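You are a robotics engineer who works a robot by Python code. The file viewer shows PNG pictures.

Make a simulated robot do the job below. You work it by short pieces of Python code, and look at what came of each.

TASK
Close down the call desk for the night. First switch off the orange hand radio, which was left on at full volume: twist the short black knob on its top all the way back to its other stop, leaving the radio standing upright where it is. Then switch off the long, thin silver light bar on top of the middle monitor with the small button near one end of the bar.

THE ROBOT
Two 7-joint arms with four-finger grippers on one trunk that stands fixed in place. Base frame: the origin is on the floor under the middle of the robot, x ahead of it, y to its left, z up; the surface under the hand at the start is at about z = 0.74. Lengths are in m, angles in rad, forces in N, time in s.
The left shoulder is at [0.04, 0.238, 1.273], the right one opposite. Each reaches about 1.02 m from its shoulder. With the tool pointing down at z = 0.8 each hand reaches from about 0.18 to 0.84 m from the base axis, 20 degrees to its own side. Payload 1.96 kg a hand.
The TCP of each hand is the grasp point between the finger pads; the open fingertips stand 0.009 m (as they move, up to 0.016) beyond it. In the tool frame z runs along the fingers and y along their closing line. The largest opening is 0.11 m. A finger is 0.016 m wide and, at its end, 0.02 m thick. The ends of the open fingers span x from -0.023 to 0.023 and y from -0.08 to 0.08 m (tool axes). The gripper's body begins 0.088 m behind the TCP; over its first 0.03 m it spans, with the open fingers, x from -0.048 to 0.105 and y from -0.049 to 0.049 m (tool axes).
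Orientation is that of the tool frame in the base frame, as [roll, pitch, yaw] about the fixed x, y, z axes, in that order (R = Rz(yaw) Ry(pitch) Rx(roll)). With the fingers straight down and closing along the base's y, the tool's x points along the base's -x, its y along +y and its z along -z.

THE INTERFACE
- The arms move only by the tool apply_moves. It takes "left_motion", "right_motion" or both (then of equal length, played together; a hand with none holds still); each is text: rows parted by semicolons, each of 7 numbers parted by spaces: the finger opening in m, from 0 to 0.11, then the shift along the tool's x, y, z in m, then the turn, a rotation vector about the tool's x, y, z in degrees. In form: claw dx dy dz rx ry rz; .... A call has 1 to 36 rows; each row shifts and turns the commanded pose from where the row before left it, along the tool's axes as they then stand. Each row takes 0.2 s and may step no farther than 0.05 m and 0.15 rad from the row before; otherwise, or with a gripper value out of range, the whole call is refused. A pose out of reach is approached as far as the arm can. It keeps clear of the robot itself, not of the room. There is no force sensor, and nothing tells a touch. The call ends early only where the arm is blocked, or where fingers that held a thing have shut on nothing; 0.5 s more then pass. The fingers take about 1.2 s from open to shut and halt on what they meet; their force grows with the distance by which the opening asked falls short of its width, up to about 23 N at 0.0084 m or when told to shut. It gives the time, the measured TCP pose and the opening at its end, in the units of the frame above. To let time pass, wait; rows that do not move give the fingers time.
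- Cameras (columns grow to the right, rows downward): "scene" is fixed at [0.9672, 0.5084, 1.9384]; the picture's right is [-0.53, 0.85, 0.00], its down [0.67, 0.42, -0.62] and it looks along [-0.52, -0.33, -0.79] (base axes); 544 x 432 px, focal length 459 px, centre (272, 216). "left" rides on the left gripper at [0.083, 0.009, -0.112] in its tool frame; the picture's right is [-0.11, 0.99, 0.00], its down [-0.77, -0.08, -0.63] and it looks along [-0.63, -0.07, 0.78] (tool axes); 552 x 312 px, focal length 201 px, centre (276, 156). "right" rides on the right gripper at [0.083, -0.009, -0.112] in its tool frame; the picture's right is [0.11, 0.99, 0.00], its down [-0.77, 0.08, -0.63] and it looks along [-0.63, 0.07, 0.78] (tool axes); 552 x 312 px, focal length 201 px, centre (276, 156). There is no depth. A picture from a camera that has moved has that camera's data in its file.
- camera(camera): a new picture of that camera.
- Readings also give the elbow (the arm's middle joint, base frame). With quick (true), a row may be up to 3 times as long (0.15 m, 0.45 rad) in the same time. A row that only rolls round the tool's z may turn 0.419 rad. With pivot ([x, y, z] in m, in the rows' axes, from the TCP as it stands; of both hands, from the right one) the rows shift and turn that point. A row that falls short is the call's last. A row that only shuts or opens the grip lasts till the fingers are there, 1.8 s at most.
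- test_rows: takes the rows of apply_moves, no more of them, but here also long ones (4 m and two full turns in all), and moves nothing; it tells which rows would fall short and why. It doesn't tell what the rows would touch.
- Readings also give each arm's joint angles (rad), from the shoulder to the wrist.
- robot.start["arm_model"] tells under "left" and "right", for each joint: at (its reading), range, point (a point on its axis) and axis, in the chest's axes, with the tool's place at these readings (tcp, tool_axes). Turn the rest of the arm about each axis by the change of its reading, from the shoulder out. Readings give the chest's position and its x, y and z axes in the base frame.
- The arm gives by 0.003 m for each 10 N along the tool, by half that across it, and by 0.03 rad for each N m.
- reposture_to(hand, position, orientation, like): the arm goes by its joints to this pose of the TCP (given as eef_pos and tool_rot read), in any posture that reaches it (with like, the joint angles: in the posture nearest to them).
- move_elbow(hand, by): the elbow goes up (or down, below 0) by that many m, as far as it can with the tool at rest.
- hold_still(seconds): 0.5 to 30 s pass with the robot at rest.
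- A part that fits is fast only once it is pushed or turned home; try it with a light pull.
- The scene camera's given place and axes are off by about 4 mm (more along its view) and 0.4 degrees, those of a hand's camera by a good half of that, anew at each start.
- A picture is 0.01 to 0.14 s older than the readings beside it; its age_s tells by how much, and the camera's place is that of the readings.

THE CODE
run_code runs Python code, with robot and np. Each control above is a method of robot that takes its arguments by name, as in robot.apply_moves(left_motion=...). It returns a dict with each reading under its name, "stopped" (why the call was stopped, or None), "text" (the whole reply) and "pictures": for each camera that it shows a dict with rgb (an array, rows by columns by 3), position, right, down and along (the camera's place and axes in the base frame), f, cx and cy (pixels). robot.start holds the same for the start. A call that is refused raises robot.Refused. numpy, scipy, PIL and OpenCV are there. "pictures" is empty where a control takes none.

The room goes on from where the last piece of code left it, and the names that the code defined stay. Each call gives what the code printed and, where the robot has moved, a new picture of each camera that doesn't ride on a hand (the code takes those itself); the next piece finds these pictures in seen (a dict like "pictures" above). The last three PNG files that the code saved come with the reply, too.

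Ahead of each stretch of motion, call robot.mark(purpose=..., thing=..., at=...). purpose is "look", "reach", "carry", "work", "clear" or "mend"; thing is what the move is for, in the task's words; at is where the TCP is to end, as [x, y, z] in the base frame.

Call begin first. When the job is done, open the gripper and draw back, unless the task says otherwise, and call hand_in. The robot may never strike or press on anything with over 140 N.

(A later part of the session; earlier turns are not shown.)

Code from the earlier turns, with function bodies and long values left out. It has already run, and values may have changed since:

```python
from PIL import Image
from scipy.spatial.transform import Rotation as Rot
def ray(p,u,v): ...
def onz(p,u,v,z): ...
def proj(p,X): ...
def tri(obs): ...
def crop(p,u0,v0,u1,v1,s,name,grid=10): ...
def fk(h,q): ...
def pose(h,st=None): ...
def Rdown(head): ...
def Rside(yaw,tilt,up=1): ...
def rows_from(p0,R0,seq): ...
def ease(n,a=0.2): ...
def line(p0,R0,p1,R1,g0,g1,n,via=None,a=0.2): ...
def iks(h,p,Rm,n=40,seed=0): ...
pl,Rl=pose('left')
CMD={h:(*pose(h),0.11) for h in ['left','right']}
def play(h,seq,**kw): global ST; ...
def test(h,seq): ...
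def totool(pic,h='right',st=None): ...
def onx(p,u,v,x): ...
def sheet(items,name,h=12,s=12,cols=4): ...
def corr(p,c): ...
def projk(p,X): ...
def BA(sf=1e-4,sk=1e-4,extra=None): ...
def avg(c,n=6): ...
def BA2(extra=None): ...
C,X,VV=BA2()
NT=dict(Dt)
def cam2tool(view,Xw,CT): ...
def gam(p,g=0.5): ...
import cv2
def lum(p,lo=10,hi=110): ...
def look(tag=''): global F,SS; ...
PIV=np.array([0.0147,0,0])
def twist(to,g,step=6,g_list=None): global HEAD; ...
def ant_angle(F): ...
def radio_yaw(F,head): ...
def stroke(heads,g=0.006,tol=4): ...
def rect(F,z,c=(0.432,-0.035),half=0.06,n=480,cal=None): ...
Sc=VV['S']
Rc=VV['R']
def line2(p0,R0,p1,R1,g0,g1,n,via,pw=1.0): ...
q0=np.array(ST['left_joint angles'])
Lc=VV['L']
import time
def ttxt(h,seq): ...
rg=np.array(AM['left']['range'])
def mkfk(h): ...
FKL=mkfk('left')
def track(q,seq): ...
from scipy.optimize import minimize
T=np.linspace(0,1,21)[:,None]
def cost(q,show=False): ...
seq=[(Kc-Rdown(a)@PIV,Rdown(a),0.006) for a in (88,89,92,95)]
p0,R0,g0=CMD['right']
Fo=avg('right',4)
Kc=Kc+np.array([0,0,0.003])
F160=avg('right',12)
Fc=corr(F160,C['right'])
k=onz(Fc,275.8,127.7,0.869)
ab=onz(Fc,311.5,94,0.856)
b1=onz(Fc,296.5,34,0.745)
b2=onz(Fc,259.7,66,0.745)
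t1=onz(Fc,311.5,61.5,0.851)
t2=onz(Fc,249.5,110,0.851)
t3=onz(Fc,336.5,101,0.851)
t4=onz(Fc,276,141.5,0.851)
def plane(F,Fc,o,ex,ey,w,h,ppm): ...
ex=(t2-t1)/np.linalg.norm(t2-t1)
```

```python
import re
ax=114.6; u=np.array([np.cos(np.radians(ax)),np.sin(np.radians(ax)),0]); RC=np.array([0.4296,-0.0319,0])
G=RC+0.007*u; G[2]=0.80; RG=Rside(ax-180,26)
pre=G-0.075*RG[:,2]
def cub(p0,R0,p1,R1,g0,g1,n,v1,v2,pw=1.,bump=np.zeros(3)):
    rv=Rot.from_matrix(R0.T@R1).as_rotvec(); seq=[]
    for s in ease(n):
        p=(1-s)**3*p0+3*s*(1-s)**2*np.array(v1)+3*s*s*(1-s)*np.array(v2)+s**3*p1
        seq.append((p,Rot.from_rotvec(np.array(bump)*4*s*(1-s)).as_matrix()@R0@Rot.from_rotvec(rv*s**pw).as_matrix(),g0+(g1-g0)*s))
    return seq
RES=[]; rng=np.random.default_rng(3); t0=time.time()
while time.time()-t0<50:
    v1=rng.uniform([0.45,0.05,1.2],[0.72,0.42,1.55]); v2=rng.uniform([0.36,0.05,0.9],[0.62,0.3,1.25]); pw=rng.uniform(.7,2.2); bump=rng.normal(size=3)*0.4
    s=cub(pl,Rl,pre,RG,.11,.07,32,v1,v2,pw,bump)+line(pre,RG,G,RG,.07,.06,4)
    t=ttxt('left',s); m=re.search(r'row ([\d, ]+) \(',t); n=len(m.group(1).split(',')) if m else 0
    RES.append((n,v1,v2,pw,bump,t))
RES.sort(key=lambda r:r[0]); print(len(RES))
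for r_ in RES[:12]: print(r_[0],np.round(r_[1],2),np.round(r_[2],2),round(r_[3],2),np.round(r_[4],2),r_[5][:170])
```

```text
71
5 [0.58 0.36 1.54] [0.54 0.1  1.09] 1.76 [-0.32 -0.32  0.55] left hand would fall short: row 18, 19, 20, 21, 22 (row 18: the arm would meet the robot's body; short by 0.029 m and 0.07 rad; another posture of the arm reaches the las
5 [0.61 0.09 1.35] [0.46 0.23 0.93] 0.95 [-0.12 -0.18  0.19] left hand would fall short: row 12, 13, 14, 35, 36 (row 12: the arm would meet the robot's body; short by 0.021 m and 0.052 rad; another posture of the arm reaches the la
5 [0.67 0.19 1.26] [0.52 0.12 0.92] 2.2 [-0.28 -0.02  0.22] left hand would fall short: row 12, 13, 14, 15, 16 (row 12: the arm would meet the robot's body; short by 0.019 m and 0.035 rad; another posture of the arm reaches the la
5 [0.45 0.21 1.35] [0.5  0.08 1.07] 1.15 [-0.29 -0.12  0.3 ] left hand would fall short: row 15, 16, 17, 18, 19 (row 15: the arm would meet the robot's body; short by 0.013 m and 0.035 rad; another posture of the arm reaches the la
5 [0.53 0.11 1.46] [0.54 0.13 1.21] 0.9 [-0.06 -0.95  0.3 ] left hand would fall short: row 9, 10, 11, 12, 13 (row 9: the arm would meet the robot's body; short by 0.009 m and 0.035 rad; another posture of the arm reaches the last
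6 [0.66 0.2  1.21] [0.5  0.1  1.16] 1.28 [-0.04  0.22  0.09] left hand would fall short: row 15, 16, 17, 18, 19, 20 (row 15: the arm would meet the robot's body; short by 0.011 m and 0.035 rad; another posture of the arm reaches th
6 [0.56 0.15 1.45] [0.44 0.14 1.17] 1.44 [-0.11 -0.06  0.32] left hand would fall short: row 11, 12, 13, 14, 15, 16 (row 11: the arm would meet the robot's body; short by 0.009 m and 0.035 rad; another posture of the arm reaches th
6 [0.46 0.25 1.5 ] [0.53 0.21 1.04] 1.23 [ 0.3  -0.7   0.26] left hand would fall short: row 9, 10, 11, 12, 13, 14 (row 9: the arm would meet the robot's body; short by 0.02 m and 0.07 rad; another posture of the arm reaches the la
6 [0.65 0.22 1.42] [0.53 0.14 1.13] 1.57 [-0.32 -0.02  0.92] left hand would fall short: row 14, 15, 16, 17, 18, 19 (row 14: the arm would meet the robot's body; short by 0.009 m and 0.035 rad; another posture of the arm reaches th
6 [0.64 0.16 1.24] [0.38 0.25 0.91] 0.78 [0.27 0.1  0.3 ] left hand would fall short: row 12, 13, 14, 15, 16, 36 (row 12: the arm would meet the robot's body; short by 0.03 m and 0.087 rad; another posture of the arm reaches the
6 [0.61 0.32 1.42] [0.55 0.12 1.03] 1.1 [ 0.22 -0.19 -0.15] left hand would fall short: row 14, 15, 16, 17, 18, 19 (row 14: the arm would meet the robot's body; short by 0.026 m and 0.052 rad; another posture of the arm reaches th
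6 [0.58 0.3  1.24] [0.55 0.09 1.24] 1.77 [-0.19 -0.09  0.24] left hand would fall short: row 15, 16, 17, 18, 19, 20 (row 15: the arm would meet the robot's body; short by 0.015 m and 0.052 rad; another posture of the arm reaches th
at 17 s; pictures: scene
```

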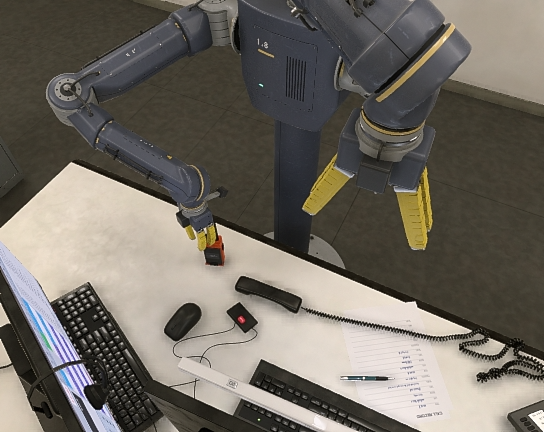

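```python
W=G-0.11*RG[:,2]+np.array([0,0,0.02]); RW=RG
def cost2(x,show=False):
    q1,q2=x[:7],x[7:]
    Q=np.r_[q0+(q1-q0)*T,(q1+(q2-q1)*T)[1:]]
    a,b,pts,_=FKL(Q)
    d=a[20]-a[0]; d/=np.linalg.norm(d); dev=np.linalg.norm(np.cross(a[:21]-a[0],d),axis=1).max()
    ln=np.linalg.norm(np.diff(a,axis=0),axis=1).sum()
    rr=Rot.from_matrix(b); rl=(rr[:-1].inv()*rr[1:]).magnitude().sum()
    e=np.r_[a[-1]-W,0.3*Rot.from_matrix(b[-1].T@RW).as_rotvec()]
    c=ln+0.12*rl+0.03*np.linalg.norm(np.diff(Q,axis=0),axis=1).sum()+300*max(0,dev-0.13)**2+300*max(0,a[:,0].max()-0.63)**2+300*max(0,0.95-a[:21,2].min())**2+300*max(0,W[2]-a[:,2].min())**2+300*e@e
    if show: print(np.round(q1,2),np.round(q2,2),'c',round(c,2),'dev',round(dev,2),'len',round(ln,2),'rot',round(rl,2),'e',round(np.linalg.norm(e),3),[np.round(a[i],2).tolist() for i in (10,20,30)])
    return c
bd=[(lo+.2,hi-.2) for lo,hi in rg]; bd[1]=(-0.1,1.5); bd[5]=(-2.5,2.5); bd[3]=(0.2,2.4); bd2=list(bd); bd2[2]=(-2.2,-0.3); bd2[1]=(0.15,1.5)
sols=[]; t0=time.time(); ends=iks('left',W,RW,25)
while time.time()-t0<45:
    q2=np.clip(ends[rng.integers(len(ends))],*np.array(bd2).T); q1=np.clip((q0+q2)/2+rng.normal(size=7)*.5,*np.array(bd).T)
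    r_=minimize(cost2,np.r_[q1,q2],bounds=bd+bd2,method='SLSQP',options=dict(maxiter=120)); sols.append((r_.fun,r_.x))
sols.sort(key=lambda t:t[0]); last=-1
for c,x in sols:
    if c-last>0.02: cost2(x,True); last=c
```

```text
[ 0.62 -0.1   0.6   2.02  0.93 -2.5   2.04] [-0.15  0.41 -0.3   2.27  1.35 -1.21  2.8 ] c 1.65 dev 0.13 len 1.04 rot 3.51 e 0.003 [[0.63, 0.52, 1.11], [0.62, 0.4, 0.99], [0.6, 0.26, 0.95]]
[ 1.11 -0.1   0.15  1.68 -0.69 -2.35 -0.56] [-0.16  0.41 -0.3   2.28 -2.46  1.2  -0.99] c 2.03 dev 0.13 len 1.19 rot 5.24 e 0.004 [[0.53, 0.57, 1.33], [0.59, 0.46, 1.31], [0.63, 0.34, 1.32]]
[ 0.64 -0.1   0.26  2.4   0.14 -2.5  -1.56] [ 0.33  0.88 -1.1   2.3   0.64 -0.57 -2.8 ] c 2.05 dev 0.13 len 1.25 rot 4.83 e 0.008 [[0.5, 0.56, 1.18], [0.5, 0.44, 1.13], [0.63, 0.19, 1.15]]
[ 1.35 -0.1   0.05  1.68 -0.45 -2.4  -0.57] [-0.14  0.45 -0.33  2.28 -2.45  1.16 -0.95] c 2.09 dev 0.13 len 1.24 rot 5.24 e 0.003 [[0.53, 0.56, 1.41], [0.6, 0.42, 1.46], [0.63, 0.32, 1.39]]
[ 1.07 -0.1  -0.15  2.32  0.89 -2.5  -1.55] [ 0.37  0.9  -1.14  2.28  0.64 -0.53 -2.8 ] c 2.11 dev 0.13 len 1.32 rot 4.76 e 0.003 [[0.58, 0.56, 1.38], [0.61, 0.15, 1.41], [0.61, 0.04, 1.16]]
[ 1.61  0.89 -0.34  1.16  2.66 -2.5   2.63] [ 0.91  0.93 -1.83  2.27  2.66  0.45  1.12] c 2.4 dev 0.13 len 1.55 rot 4.46 e 0.004 [[0.61, 0.7, 1.6], [0.61, 0.49, 1.48], [0.62, 0.15, 1.22]]
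[ 1.46  1.   -0.12  1.19  2.52 -2.5   2.44] [ 0.91  0.93 -1.83  2.27  2.66  0.45  1.11] c 2.43 dev 0.13 len 1.57 rot 4.42 e 0.004 [[0.61, 0.75, 1.52], [0.58, 0.59, 1.45], [0.63, 0.19, 1.22]]
[ 1.54  0.83 -0.34  1.39  2.66 -2.5   2.8 ] [ 1.07  0.89 -2.04  2.27  2.41  0.51  1.38] c 2.46 dev 0.13 len 1.59 rot 4.72 e 0.004 [[0.6, 0.7, 1.6], [0.61, 0.41, 1.45], [0.58, 0.09, 1.19]]
[ 1.53  0.9  -0.23  1.36  2.66 -2.5   2.8 ] [ 1.08  0.89 -2.04  2.27  2.41  0.52  1.39] c 2.48 dev 0.13 len 1.62 rot 4.64 e 0.004 [[0.6, 0.72, 1.58], [0.58, 0.47, 1.48], [0.59, 0.12, 1.21]]
[ 2.11 -0.1   0.35  1.21  0.91 -2.5   1.8 ] [ 0.91  0.93 -1.83  2.27  2.66  0.46  1.11] c 2.58 dev 0.12 len 1.66 rot 5.43 e 0.003 [[0.64, 0.46, 1.63], [0.61, 0.24, 1.82], [0.62, -0.04, 1.51]]
[ 1.34 -0.1   0.27  2.16  1.07 -2.5   1.85] [ 0.88  0.94 -1.8   2.27  2.66  0.44  1.1 ] c 2.62 dev 0.07 len 1.54 rot 6.8 e 0.006 [[0.63, 0.54, 1.39], [0.62, 0.27, 1.53], [0.43, -0.09, 1.3]]
at 17 s; pictures: none, as the robot has not moved
```

```python
print('Lmon bottom inner',tri([(Lc,404,85.5),(Rc,447.5,182.5)]))
print('Lmon top inner',tri([(Lc,480,144.5),(Rc,511,253)]))
print('mid mon bottom right',tri([(Lc,220,106),(Rc,314,176.5)]))
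print('mid mon bottom left',tri([(Lc,383,87),(Rc,438,182)]))
print('mid mon top left',tri([(Lc,428,131),(Rc,489,249)]))
x=sols[0][1]; q1,q2=x[:7],x[7:]
Q=np.r_[q0+(q1-q0)*T,(q1+(q2-q1)*T)[1:]]; a,b,pts,_=FKL(Q)
for i in range(0,41,3): print(i,np.round(a[i],2),'z',np.round(b[i][:,2],2),'x',np.round(b[i][:,0],2),'wr',np.round(pts[i][5],2),'el',np.round(pts[i][3],2))
G2=np.array([0.4342,-0.0453,0.8])+0.0215*np.array([np.cos(np.radians(96)),np.sin(np.radians(96)),0])
tr=track(q2,line(W,RW,G,RG,0,0,6)+line(G,RG,G2,Rside(-84,26),0,0,4)); print(np.round(tr,2)); print(np.round(FKL(tr)[2][:,3],2))
for uv in [(78,164),(400,298),(540,358)]: print('desk edge',onz(Sc,*uv,.742))
```

```text
Lmon bottom inner (array([0.76282343, 0.90840851, 0.83027436]), [array([ 0.3, -0.3]), array([-0.2,  0.1])])
Lmon top inner (array([0.78218835, 0.93605814, 1.17473591]), [array([ 1.5, -1.3]), array([-1.1,  0.5])])
mid mon bottom right (array([0.8533415 , 0.21980047, 0.86998263]), [array([-0.2,  0.5]), array([ 0.3, -0.4])])
mid mon bottom left (array([0.75625316, 0.81781081, 0.85910769]), [array([ 1.3, -1.6]), array([-1.3,  0.8])])
mid mon top left (array([0.73831055, 0.76309293, 1.19934203]), [array([-0.3,  0.3]), array([ 0.3, -0.1])])
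0 [0.6  0.42 1.46] z [ 0. -0. -1.] x [-0.99 -0.15 -0.  ] wr [0.6  0.42 1.69] el [0.34 0.21 1.6 ]
3 [0.62 0.44 1.33] z [-0.02 -0.18 -0.98] x [-0.82 -0.56  0.12] wr [0.63 0.48 1.55] el [0.42 0.21 1.51]
6 [0.63 0.47 1.22] z [ 0.06 -0.23 -0.97] x [-0.48 -0.86  0.18] wr [0.62 0.52 1.44] el [0.46 0.22 1.41]
9 [0.63 0.51 1.13] z [ 0.19 -0.16 -0.97] x [-0.13 -0.98  0.13] wr [0.59 0.54 1.36] el [0.48 0.22 1.3 ]
12 [0.63 0.53 1.08] z [ 0.32 -0.01 -0.95] x [ 0.13 -0.99  0.05] wr [0.56 0.54 1.3 ] el [0.48 0.22 1.18]
15 [0.63 0.53 1.05] z [ 0.45  0.1  -0.89] x [ 0.24 -0.97  0.01] wr [0.53 0.5  1.25] el [0.44 0.22 1.08]
18 [0.63 0.47 1.02] z [ 0.57  0.09 -0.82] x [ 0.19 -0.98  0.02] wr [0.5  0.45 1.2 ] el [0.38 0.22 0.98]
21 [0.62 0.4  0.99] z [ 0.65 -0.02 -0.76] x [ 0.08 -0.99  0.09] wr [0.48 0.4  1.16] el [0.31 0.22 0.92]
24 [0.63 0.36 0.98] z [ 0.71 -0.08 -0.7 ] x [ 0.07 -0.98  0.18] wr [0.47 0.38 1.14] el [0.27 0.25 0.89]
27 [0.62 0.31 0.97] z [ 0.74 -0.19 -0.64] x [ 0.01 -0.96  0.3 ] wr [0.45 0.36 1.12] el [0.22 0.28 0.87]
30 [0.6  0.26 0.95] z [ 0.73 -0.33 -0.6 ] x [-0.04 -0.9   0.44] wr [0.43 0.33 1.09] el [0.17 0.31 0.86]
33 [0.55 0.19 0.92] z [ 0.66 -0.49 -0.57] x [-0.07 -0.79  0.61] wr [0.4  0.31 1.05] el [0.12 0.34 0.85]
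36 [0.49 0.13 0.89] z [ 0.55 -0.65 -0.52] x [-0.03 -0.64  0.77] wr [0.37 0.28 1.01] el [0.07 0.37 0.85]
39 [0.41 0.08 0.87] z [ 0.42 -0.78 -0.46] x [ 0.11 -0.46  0.88] wr [0.32 0.26 0.98] el [0.03 0.4  0.86]
[[-0.14  0.39 -0.32  2.25  1.33 -1.22  2.8 ]
 [-0.13  0.34 -0.34  2.2   1.3  -1.21  2.78]
 [-0.11  0.3  -0.37  2.15  1.27 -1.2   2.75]
 [-0.1   0.26 -0.38  2.1   1.24 -1.18  2.72]
 [-0.09  0.22 -0.4   2.04  1.21 -1.17  2.68]
 [-0.08  0.19 -0.41  2.01  1.2  -1.15  2.66]
 [-0.03  0.23 -0.44  1.98  1.29 -1.17  2.63]
 [ 0.02  0.27 -0.47  1.94  1.4  -1.2   2.58]
 [ 0.08  0.3  -0.5   1.9   1.51 -1.24  2.53]
 [ 0.12  0.32 -0.52  1.86  1.59 -1.28  2.49]]
[[0.01 0.4  0.86]
 [0.02 0.38 0.85]
 [0.02 0.36 0.85]
 [0.03 0.34 0.84]
 [0.03 0.32 0.84]
 [0.04 0.31 0.83]
 [0.06 0.33 0.84]
 [0.08 0.34 0.84]
 [0.1  0.35 0.85]
 [0.12 0.36 0.85]]
desk edge [ 0.36061115 -0.68725154  0.742     ]
desk edge [0.25117476 0.49322362 0.742     ]
desk edge [0.22080054 0.87429024 0.742     ]
at 17 s; pictures: none, as the robot has not moved
```

```python
def cost3(x):
    a,_,_,_=FKL(q0+(x[:7]-q0)*T); return cost2(x)+300*max(0,a[:,0].max()-0.6)**2+300*max(0,a[6:,0].max()-0.58)**2
bd[5]=(-2.42,2.42); bd[1]=(-0.05,1.5)
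x=minimize(cost3,np.clip(sols[0][1],*np.array(bd+bd2).T),bounds=bd+bd2,method='SLSQP',options=dict(maxiter=200)).x; cost2(x,True); q1=x[:7]
a,b,pts,_=FKL(q0+(q1-q0)*T); print(np.round(a[::2],2))
assert a[:,0].max()<0.615 and a[:,2].min()>0.94 and a[:,1].max()<0.6 and a[-1,1]>0.28
robot.mark(purpose='reach',thing='orange hand radio (to steady its body)',at=[float(v) for v in G])
try:
    r=robot.reposture_to(hand='left',position=a[-1].tolist(),orientation=Rot.from_matrix(b[-1]).as_euler('xyz').tolist(),like=q1.tolist())
    ST=r; print(r['text']); CMD['left']=(a[-1],Rot.from_matrix(b[-1]).as_matrix(),0.11)
    p0,R0,_=CMD['left']
    test('left',line(p0,R0,W,RW,.11,.07,16,via=[0.42,0.2,0.93])+line(W,RW,G,RG,.07,.055,6)+line(G,RG,G2,Rside(-84,26),.03,.03,4))
except robot.Refused as e: print('refused',e)
```

```text
[ 0.65 -0.05  0.37  2.12  0.32 -2.42  1.53] [-0.15  0.41 -0.3   2.27  1.35 -1.21  2.8 ] c 1.8 dev 0.13 len 1.08 rot 4.48 e 0.003 [[0.56, 0.57, 1.16], [0.58, 0.47, 1.07], [0.61, 0.28, 0.97]]
[[0.6  0.42 1.46]
 [0.6  0.45 1.37]
 [0.6  0.48 1.3 ]
 [0.58 0.51 1.24]
 [0.57 0.54 1.19]
 [0.56 0.57 1.16]
 [0.55 0.58 1.14]
 [0.55 0.58 1.13]
 [0.56 0.57 1.11]
 [0.57 0.53 1.1 ]
 [0.58 0.47 1.07]]
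refused it found no way there; nothing moved
at 17 s; pictures: scene
```

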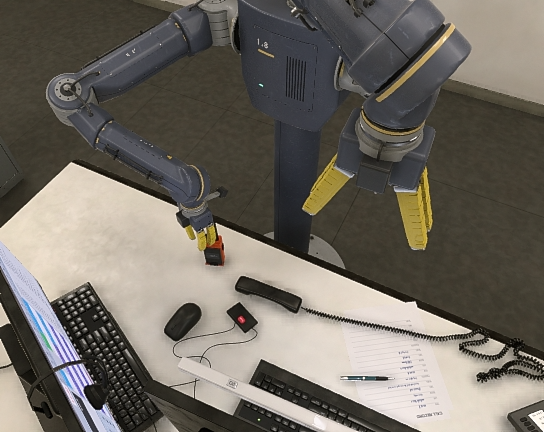

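```python
def tryre(q):
    global ST
    a,b,_,_=FKL(q)
    try:
        r=robot.reposture_to(hand='left',position=a[0].tolist(),orientation=Rot.from_matrix(b[0]).as_euler('xyz').tolist(),like=[float(v) for v in q])
        ST=r; print(r['text']); CMD['left']=(a[0],Rot.from_matrix(b[0]).as_matrix(),CMD['left'][2]); return True
    except robot.Refused as e: print('refused',np.round(q,2),np.round(a[0],2),e); return False
Wm=np.array([0.47,0.27,0.99]); Rm_=Rside(-45,38)
qm=track(q2,line(W,RW,Wm,Rm_,0,0,12))[-1]; print(np.round(qm,2))
ok=False
for q in [qm,Q[30],Q[27],Q[24]]:
    if (q>rg[:,0]+.05).all() and (q<rg[:,1]-.05).all() and tryre(q): ok=True; break
if ok:
    p0,R0,_=CMD['left']
    test('left',line(p0,R0,W,RW,.11,.07,12)+line(W,RW,G,RG,.07,.055,6)+line(G,RG,G2,Rside(-84,26),.03,.03,4))
```

```text
[ 0.03  0.83 -0.02  2.37  1.52 -1.41  3.43]
time: 23.8
left_eef_pos: [0.5957, 0.2562, 0.9471]
left_tool_rot: [-2.308, -0.458, -1.616]
left_finger_gap: 0.1098
left_joint angles: [0.328, 0.763, -0.431, 2.143, 0.976, -1.278, 2.85]
left_elbow: [0.1745, 0.5329, 0.9695]
right_eef_pos: [0.4496, -0.0528, 0.8733]
right_tool_rot: [-3.141, -0.004, 2.785]
right_finger_gap: 0.0259
right_joint angles: [1.477, 0.384, -1.95, 2.019, -2.264, 1.471, -1.517]
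right_elbow: [0.4609, -0.3745, 1.2234]
chest position: [0.0013, 0.0, 1.2726]
chest axes: [[1.0, 0.0, 0.0], [0.0, 1.0, 0.0001], [0.0, -0.0001, 1.0]]
every row is in reach
at 24 s; pictures: scene
```

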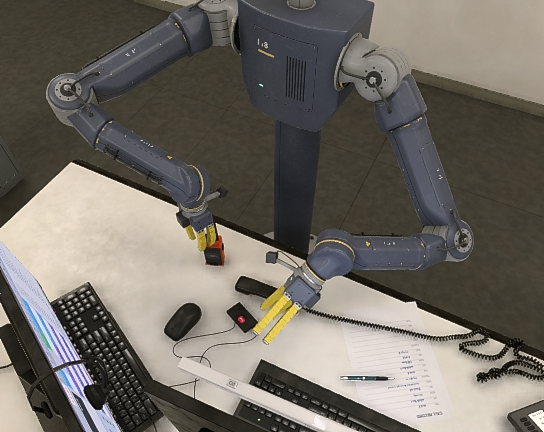

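```python
L1=avg('left'); crop(L1,0,0,552,312,2,'c.png',50)
def play2(sl,sr):
    global ST
    assert len(sl)==len(sr)
    kw=dict(left_motion=rows_from(*CMD['left'][:2],sl),right_motion=rows_from(*CMD['right'][:2],sr))
    t=robot.test_rows(**kw)['text']
    if 'every row' not in t: print(t); return None
    r=robot.apply_moves(**kw); ST=r; print('stopped',r['stopped'],'t',r['time'])
    for h,seq in (('left',sl),('right',sr)):
        CMD[h]=seq[-1]; p,Rm=pose(h)
        print(h,'pos',p,'err',np.round(p-seq[-1][0],4),'roterr',np.round(np.degrees(Rot.from_matrix(Rm@seq[-1][1].T).as_rotvec()),2),'gap',r[h+'_finger_gap'],'q',r[h+'_joint angles'],'elbow',r[h+'_elbow'])
    return r
def rseq(heads,g): return [(Kc-Rdown(a)@PIV,Rdown(a),g) for a in heads]
pre=G+0.065*u+np.array([0,0,0.018])
p0,R0,_=CMD['left']
sl=line(p0,R0,pre,RG,.11,.062,14,via=[0.385,0.13,0.87])
robot.mark(purpose='reach',thing='orange hand radio (to steady its body)',at=[float(v) for v in G])
r=play2(sl,rseq(160+(64-160)*ease(14),0.024))
if r:
    HEAD=64; look(); L2=avg('left'); im=crop(L2,0,0,552,312,2,'a.png',50)
```

```text
stopped None t 27.2
left pos [0.3997 0.0324 0.8177] err [ 0.0001 -0.0012 -0.0003] roterr [-0.02  0.04  0.06] gap 0.0626 q [-0.115, 0.382, -0.414, 2.124, 1.267, -1.075, 2.707] elbow [0.021, 0.3918, 0.8548]
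right pos [ 0.4291 -0.0599  0.8726] err [-0.0005  0.0009 -0.0008] roterr [0.27 0.16 0.11] gap 0.0259 q [1.22, 0.459, -1.649, 2.082, -2.538, 1.836, -0.052] elbow [0.4237, -0.4048, 1.1281]
at 27 s; pictures: scene, c.png, b.png, a.png
```

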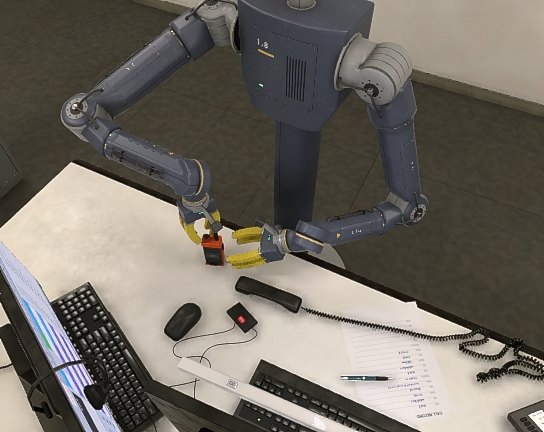

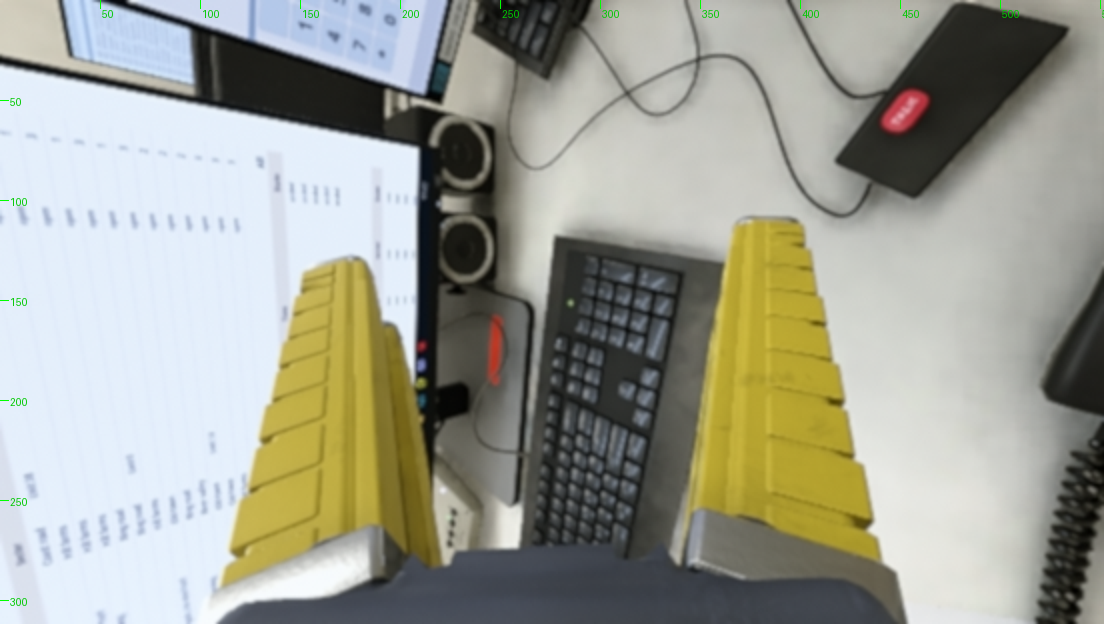

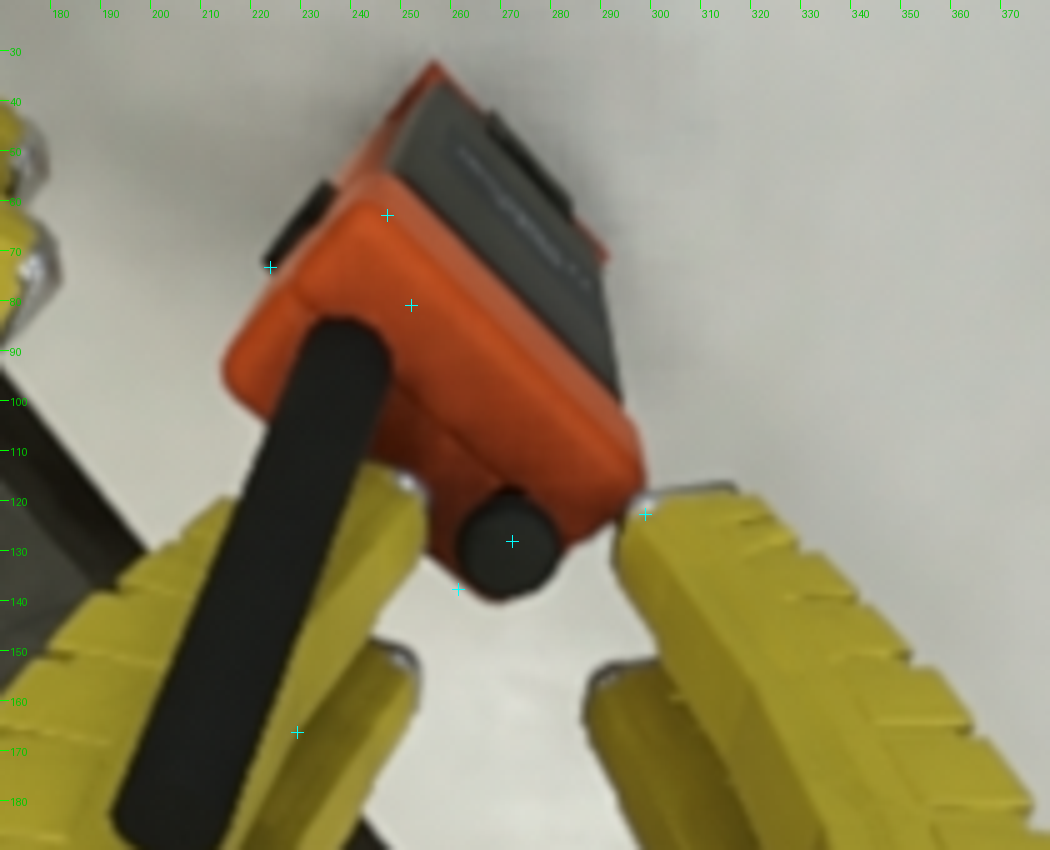

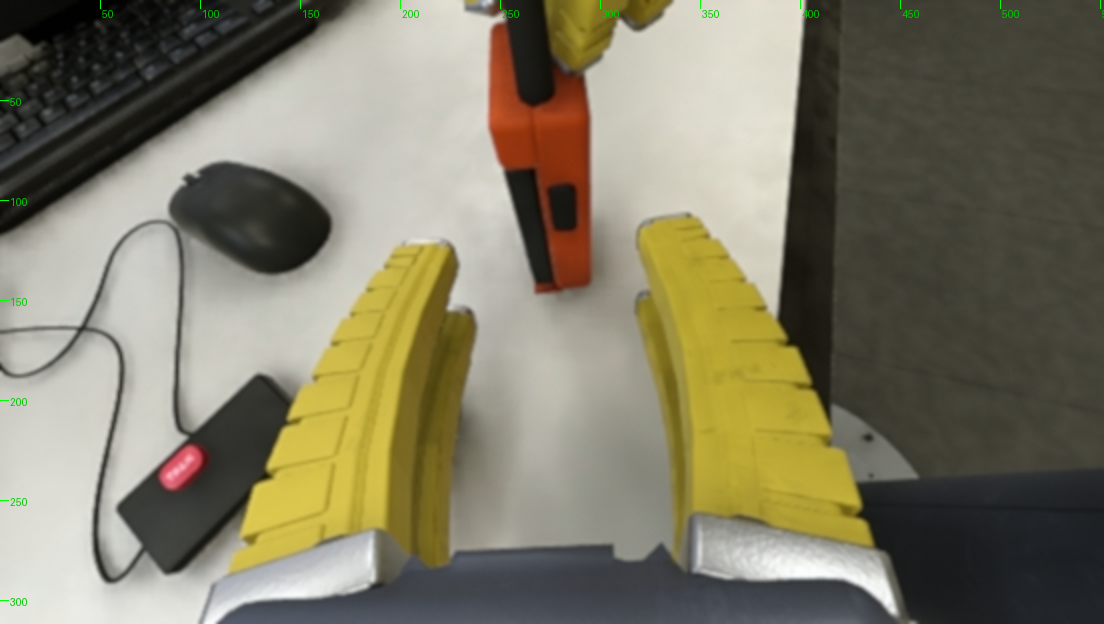

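```python
Lt=totool(L2,'left'); print({k:np.round(Lt[k],4) for k in ['position','right','down','along']})
NL=dict(Lt); NL['position']=np.array([0.0833,0.0092,-0.1118])
for k in ['right','down','along']: NL[k]=NT[k]*np.array([1,-1,1])*(-1 if k=='right' else 1)
CL=corr(NL,C['left'])
crop(L2,190,20,360,175,6,'a.png')
print([np.round(onx(CL,*uv,.0125),4) for uv in [(229,131),(317.7,119)]],[np.round(onx(CL,*uv,-.018),4) for uv in [(237.7,163),(317.5,152)]])
L2c=corr(L2,C['left']); p,Rm=pose('left')
def onplane(pic,uu,vv,o,n):
    a,d=ray(pic,uu,vv); return a+d*((o-a)@n)/(d@n)
for uv in [(252.5,85),(295,82),(259,113),(295,110),(267,142),(295,141)]:
    Xw=onplane(L2c,*uv,RC+0.026*u,u); print(uv,np.round(Xw,4),np.round(cam2tool(L2c,Xw,CL),4))
```

```text
{'position': array([ 0.0835,  0.0085, -0.1125]), 'right': array([-0.106 ,  0.9945,  0.0011]), 'down': array([-0.7714, -0.0816, -0.631 ]), 'along': array([-0.6274, -0.0678,  0.7758])}
[array([ 0.0125, -0.0308,  0.0095]), array([0.0125, 0.0324, 0.0143])] [array([-0.018 , -0.0316,  0.0099]), array([-0.018 ,  0.0331,  0.0152])]
(252.5, 85) [ 0.4302 -0.0031  0.8346] [ 0.0347 -0.012   0.0337]
(295, 82) [ 0.4021 -0.0159  0.8331] [0.0332 0.0189 0.0343]
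(259, 113) [ 0.4311 -0.0026  0.8015] [ 0.0049 -0.013   0.0482]
(295, 110) [ 0.4024 -0.0158  0.8007] [0.0041 0.0186 0.0485]
(267, 142) [ 0.4312 -0.0026  0.7486] [-0.0426 -0.0132  0.0714]
(295, 141) [ 0.4029 -0.0155  0.7453] [-0.0457  0.0179  0.0728]
at 27 s; pictures: a.png
```

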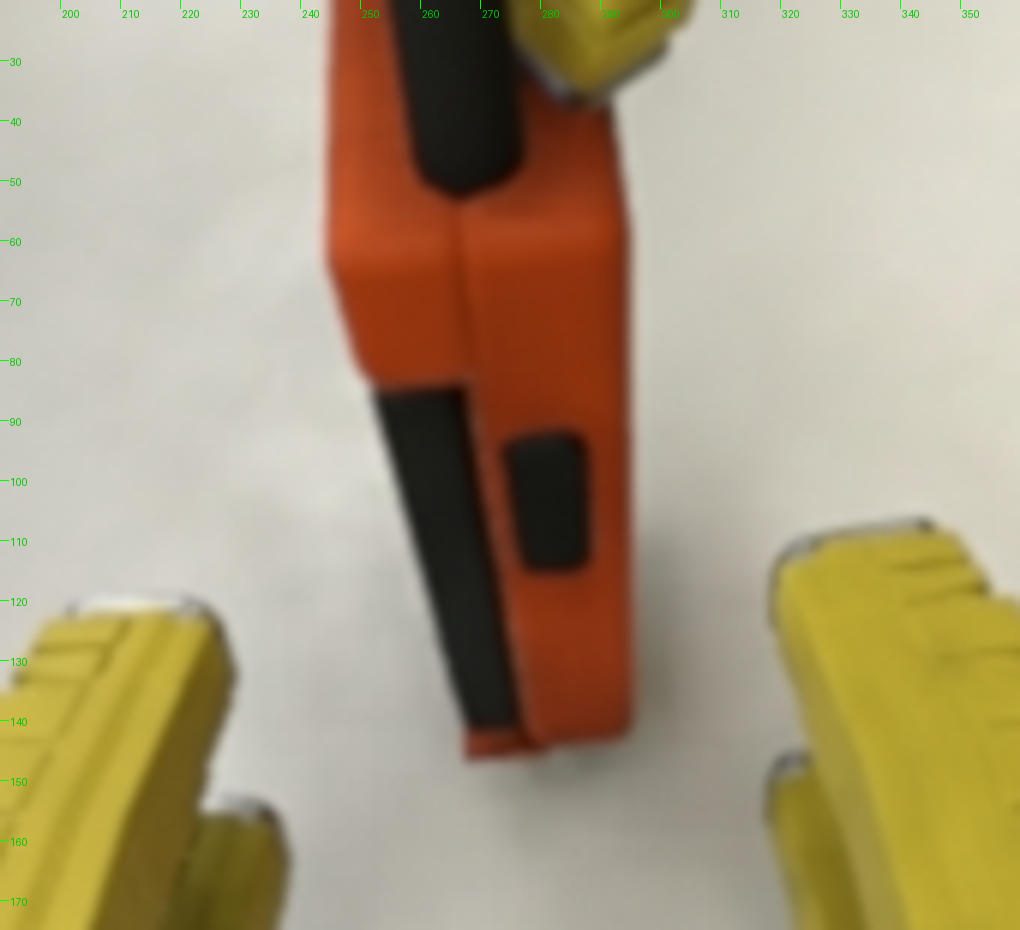

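```python
Gc=G+0.0018*RG[:,1]
p0,R0,g0=CMD['left']
s=line(p0,R0,Gc,RG,g0,.046,6)+[(Gc,RG,0.024)]
test('left',s)
r=play('left',s)
look(); L3=avg('left'); crop(L3,140,0,410,200,4,'c.png',20)
```

```text
every row is in reach
stopped None t 33.9 pos [ 0.4259 -0.0245  0.8019] err [0.0009 0.0018 0.0019] roterr [-0.16  0.08 -0.03] gap 0.0319 q [-0.045, 0.257, -0.48, 2.011, 1.176, -1.075, 2.704] elbow [0.0485, 0.3362, 0.8379]
at 38 s; pictures: scene, b.png, a.png, c.png
```

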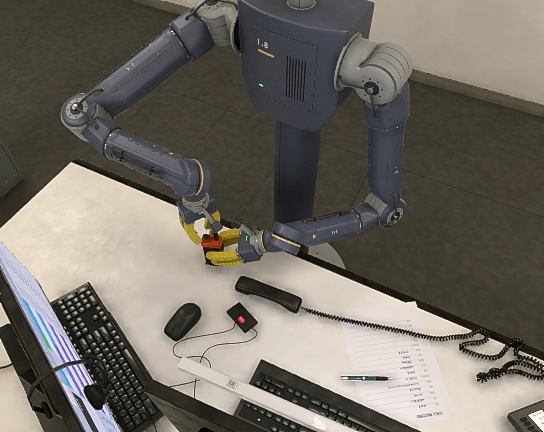

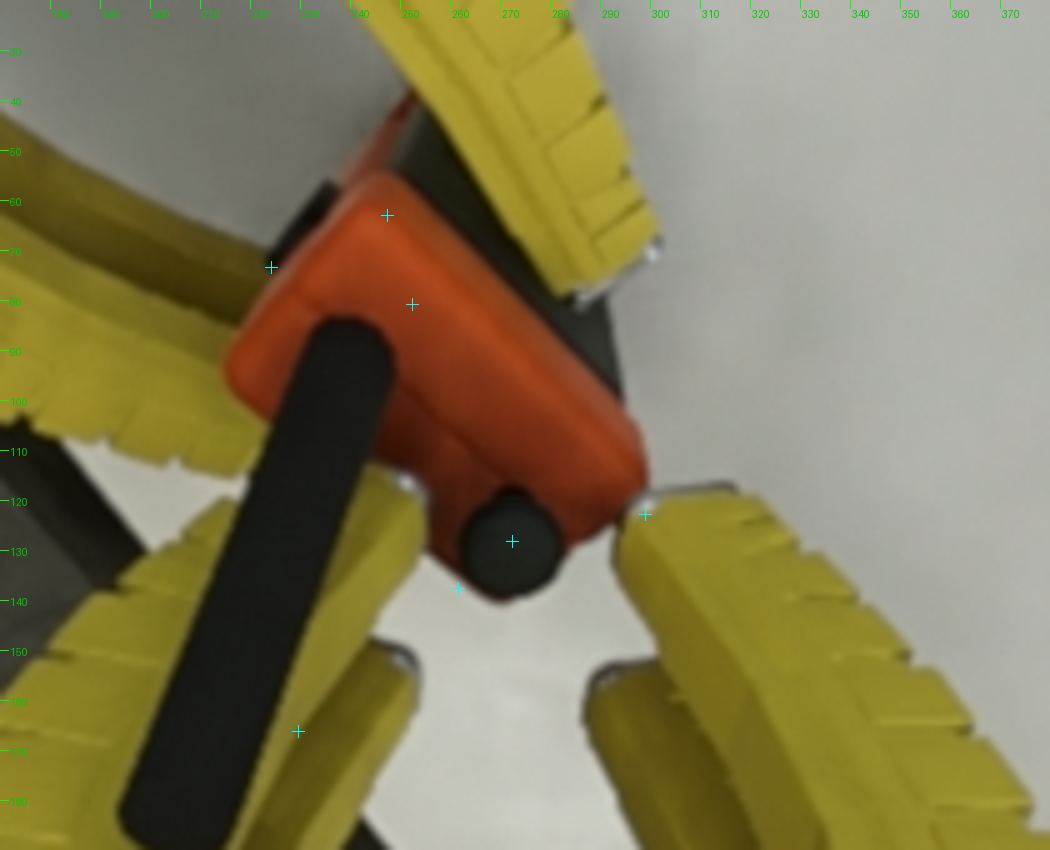

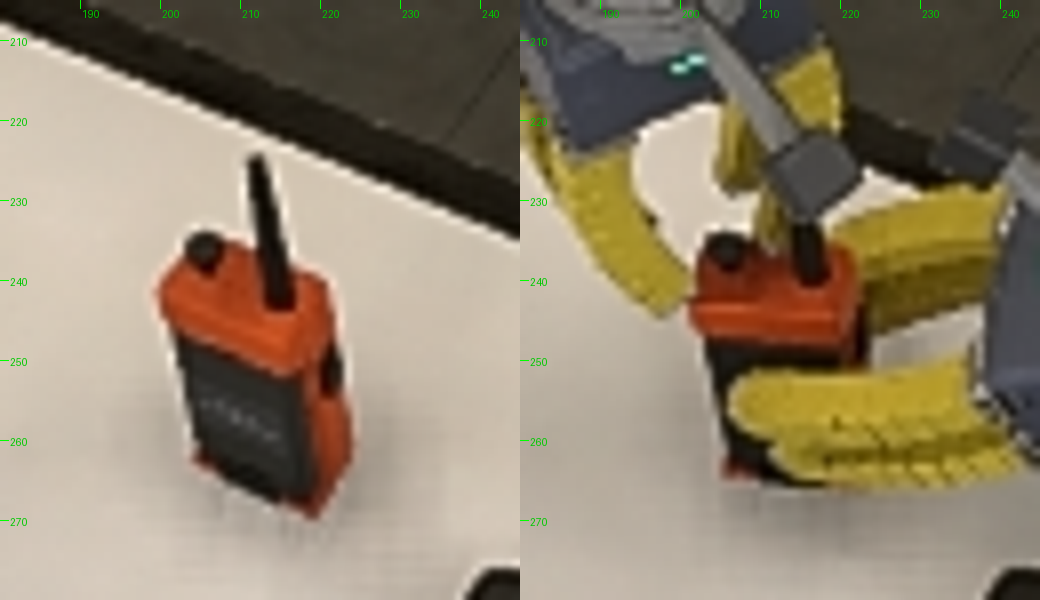

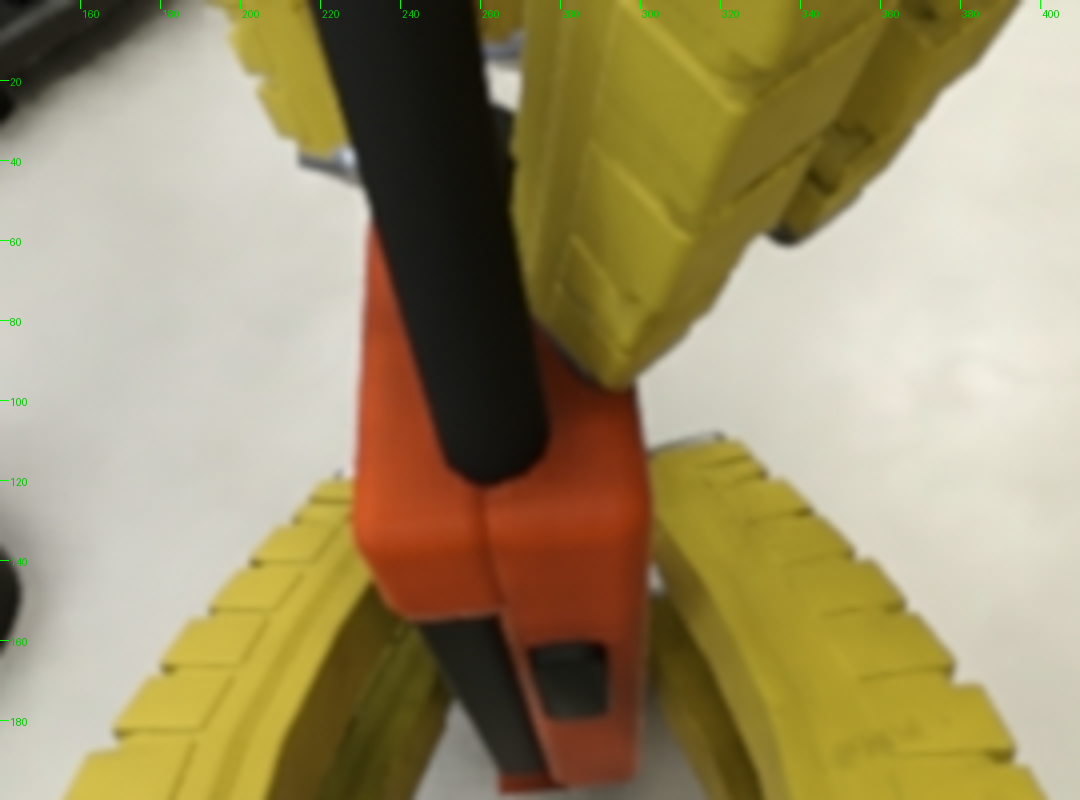

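```python
R0=Rdown(64)
Kc=Kc+R0@np.array([-0.0006,-0.0011,0]); Kc[2]=0.8722
pL,RL,gL=CMD['left']
KL=np.array([0.4345,-0.0458,0.8])
def lturn(d):
    Z=Rot.from_euler('z',d,degrees=True).as_matrix(); return (KL+Z@(Gc-KL),Z@RG,0.024)
robot.mark(purpose='work',thing='short black knob on the orange hand radio',at=[float(v) for v in Kc-Rdown(148)@PIV])
r=play('right',rseq([64],0.021)+rseq([64],0.008))
e=ease(6)
r=play2([lturn(-19.5*s) for s in e],rseq(64+10*e,0.008))
if r:
    HEAD=74; look(); print(radio_yaw(F,HEAD)); L4=avg('left',3); crop(L4,140,0,410,200,4,'c.png',20)
```

```text
stopped None t 39.0 pos [ 0.4277 -0.0601  0.8707] err [-0.0006  0.0008 -0.0015] roterr [0.42 0.09 0.23] gap 0.0135 q [1.216, 0.461, -1.653, 2.086, -2.541, 1.834, -0.052] elbow [0.4285, -0.4044, 1.127]
stopped None t 40.9
left pos [ 0.4317 -0.0229  0.8019] err [-0.0004  0.0013  0.0019] roterr [-0.2  -0.31  0.07] gap 0.0319 q [0.164, 0.372, -0.599, 1.855, 1.609, -1.196, 2.477] elbow [0.1349, 0.3806, 0.8636]
right pos [ 0.43   -0.0615  0.8712] err [-0.0007  0.0003 -0.001 ] roterr [0.28 0.14 0.14] gap 0.0131 q [1.248, 0.459, -1.688, 2.079, -2.506, 1.792, -0.201] elbow [0.4281, -0.4034, 1.1392]
(np.float64(94.6), np.float64(0.79))
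at 44 s; pictures: scene, b.png, a.png, c.png
```

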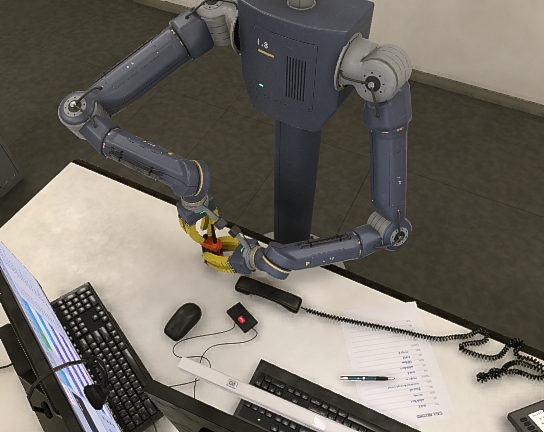

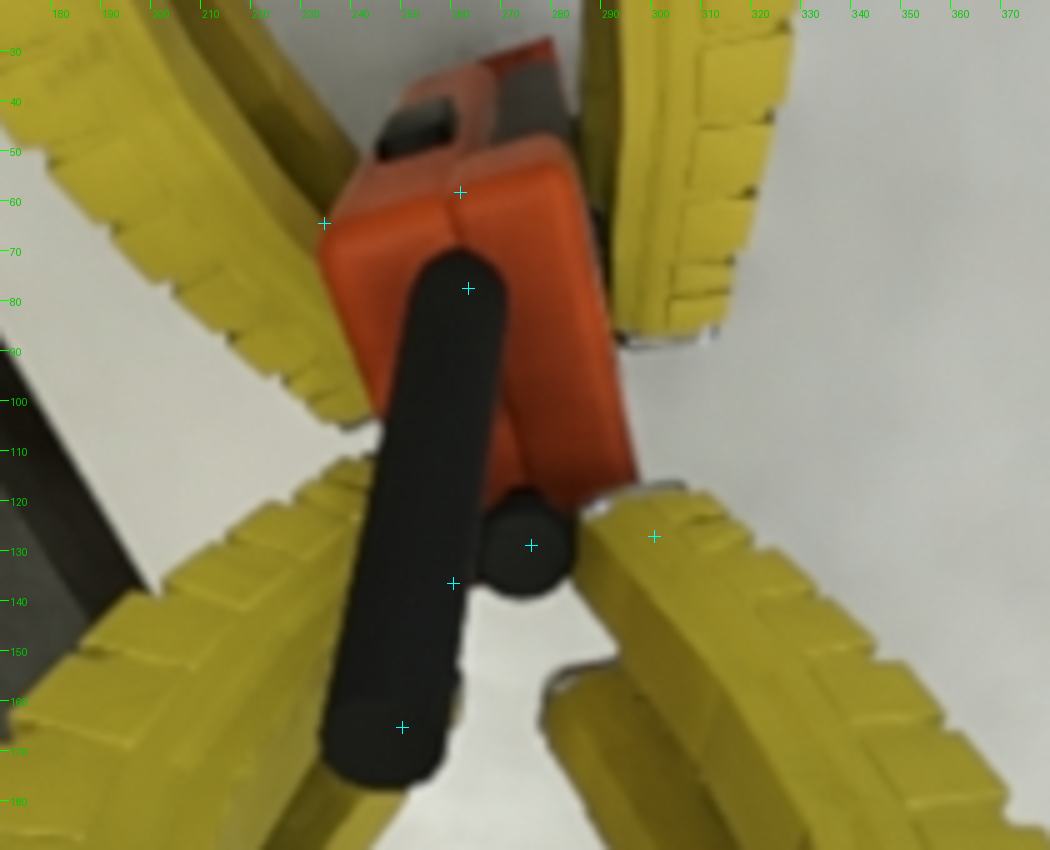

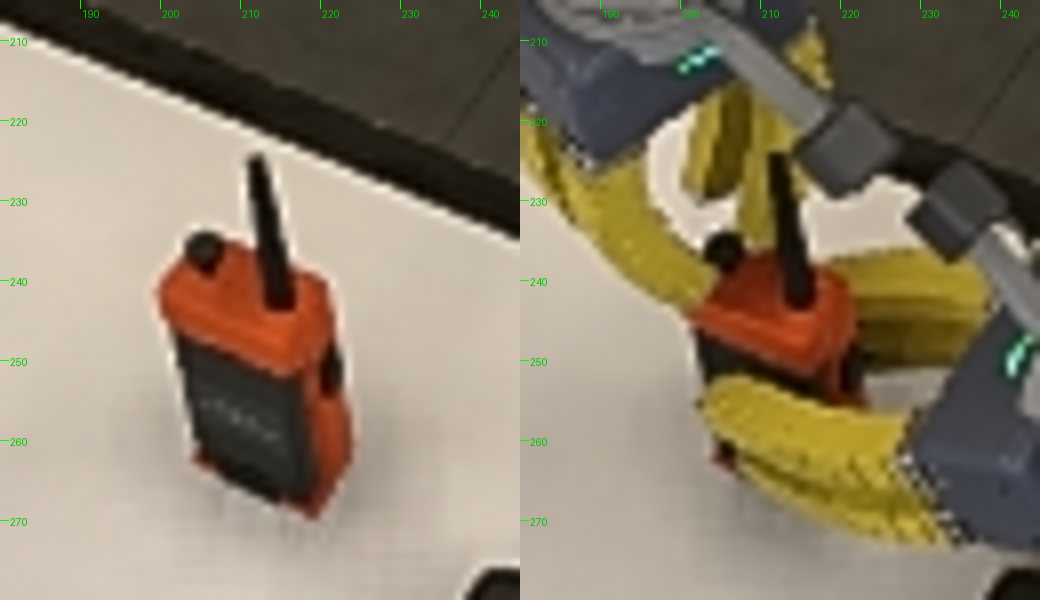

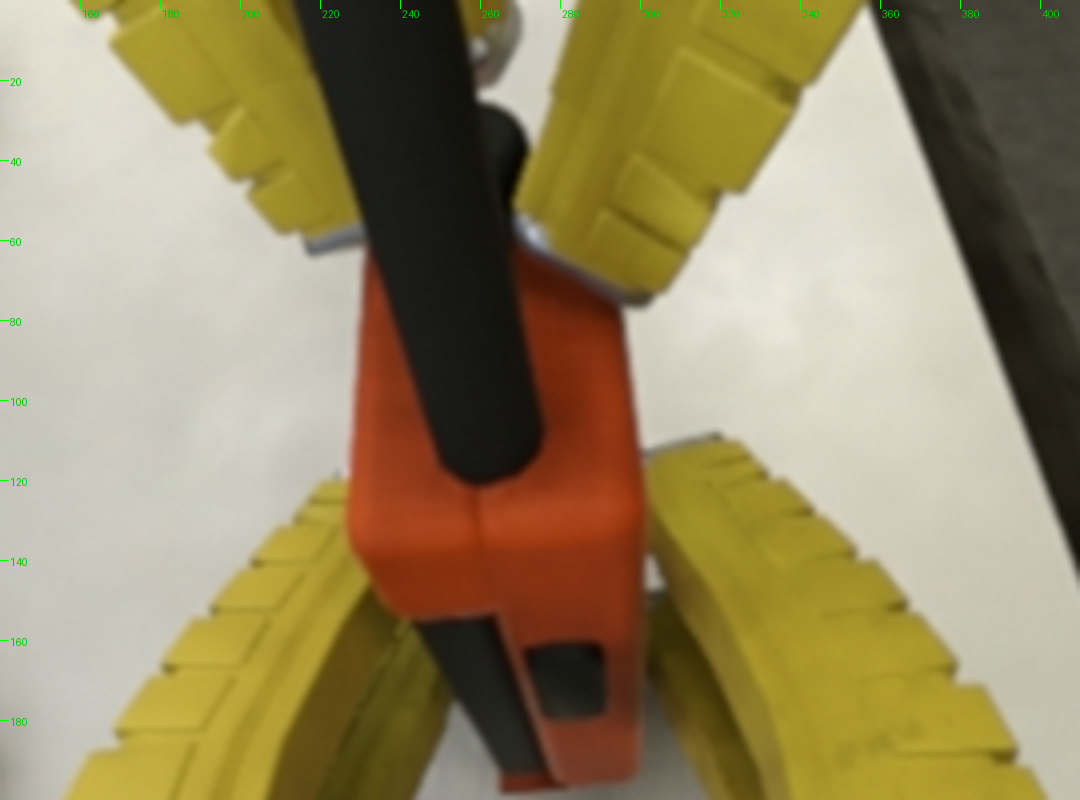

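```python
def lpos(Lx):
    rgb=Lx['rgb'].astype(float); o=np.clip((rgb[...,0]-1.45*rgb[...,1])/25,0,1)
    g=rgb[...,0]
    w=np.clip(90-g[164:176,266:296],0,None); ptt=(w.sum(0)*np.arange(266,296)).sum()/w.sum()
    w=np.clip(70-g[105:115,240:285],0,None); an=(w.sum(0)*np.arange(240,285)).sum()/w.sum()
    return round(ptt,2),round(an,2)
print(lpos(L3),lpos(L4))
s=rseq(74+(146-74)*ease(11),0.008); t=ttxt('right',s); print(t)
if 'every' in t:
    r=play('right',s); HEAD=146; look(); L5=avg('left',3); crop(L5,140,0,410,200,4,'c.png',20); print(lpos(L5))
```

```text
(np.float64(280.14), np.float64(263.69)) (np.float64(279.82), np.float64(261.71))
every row is in reach
stopped None t 48.6 pos [ 0.4464 -0.0563  0.8708] err [-0.0005 -0.0004 -0.0014] roterr [ 0.13  0.26 -0.07] gap 0.0127 q [1.44, 0.405, -1.913, 2.026, -2.3, 1.513, -1.302] elbow [0.4539, -0.3819, 1.2087]
(np.float64(279.94), np.float64(262.19))
at 52 s; pictures: scene, b.png, a.png, c.png
```

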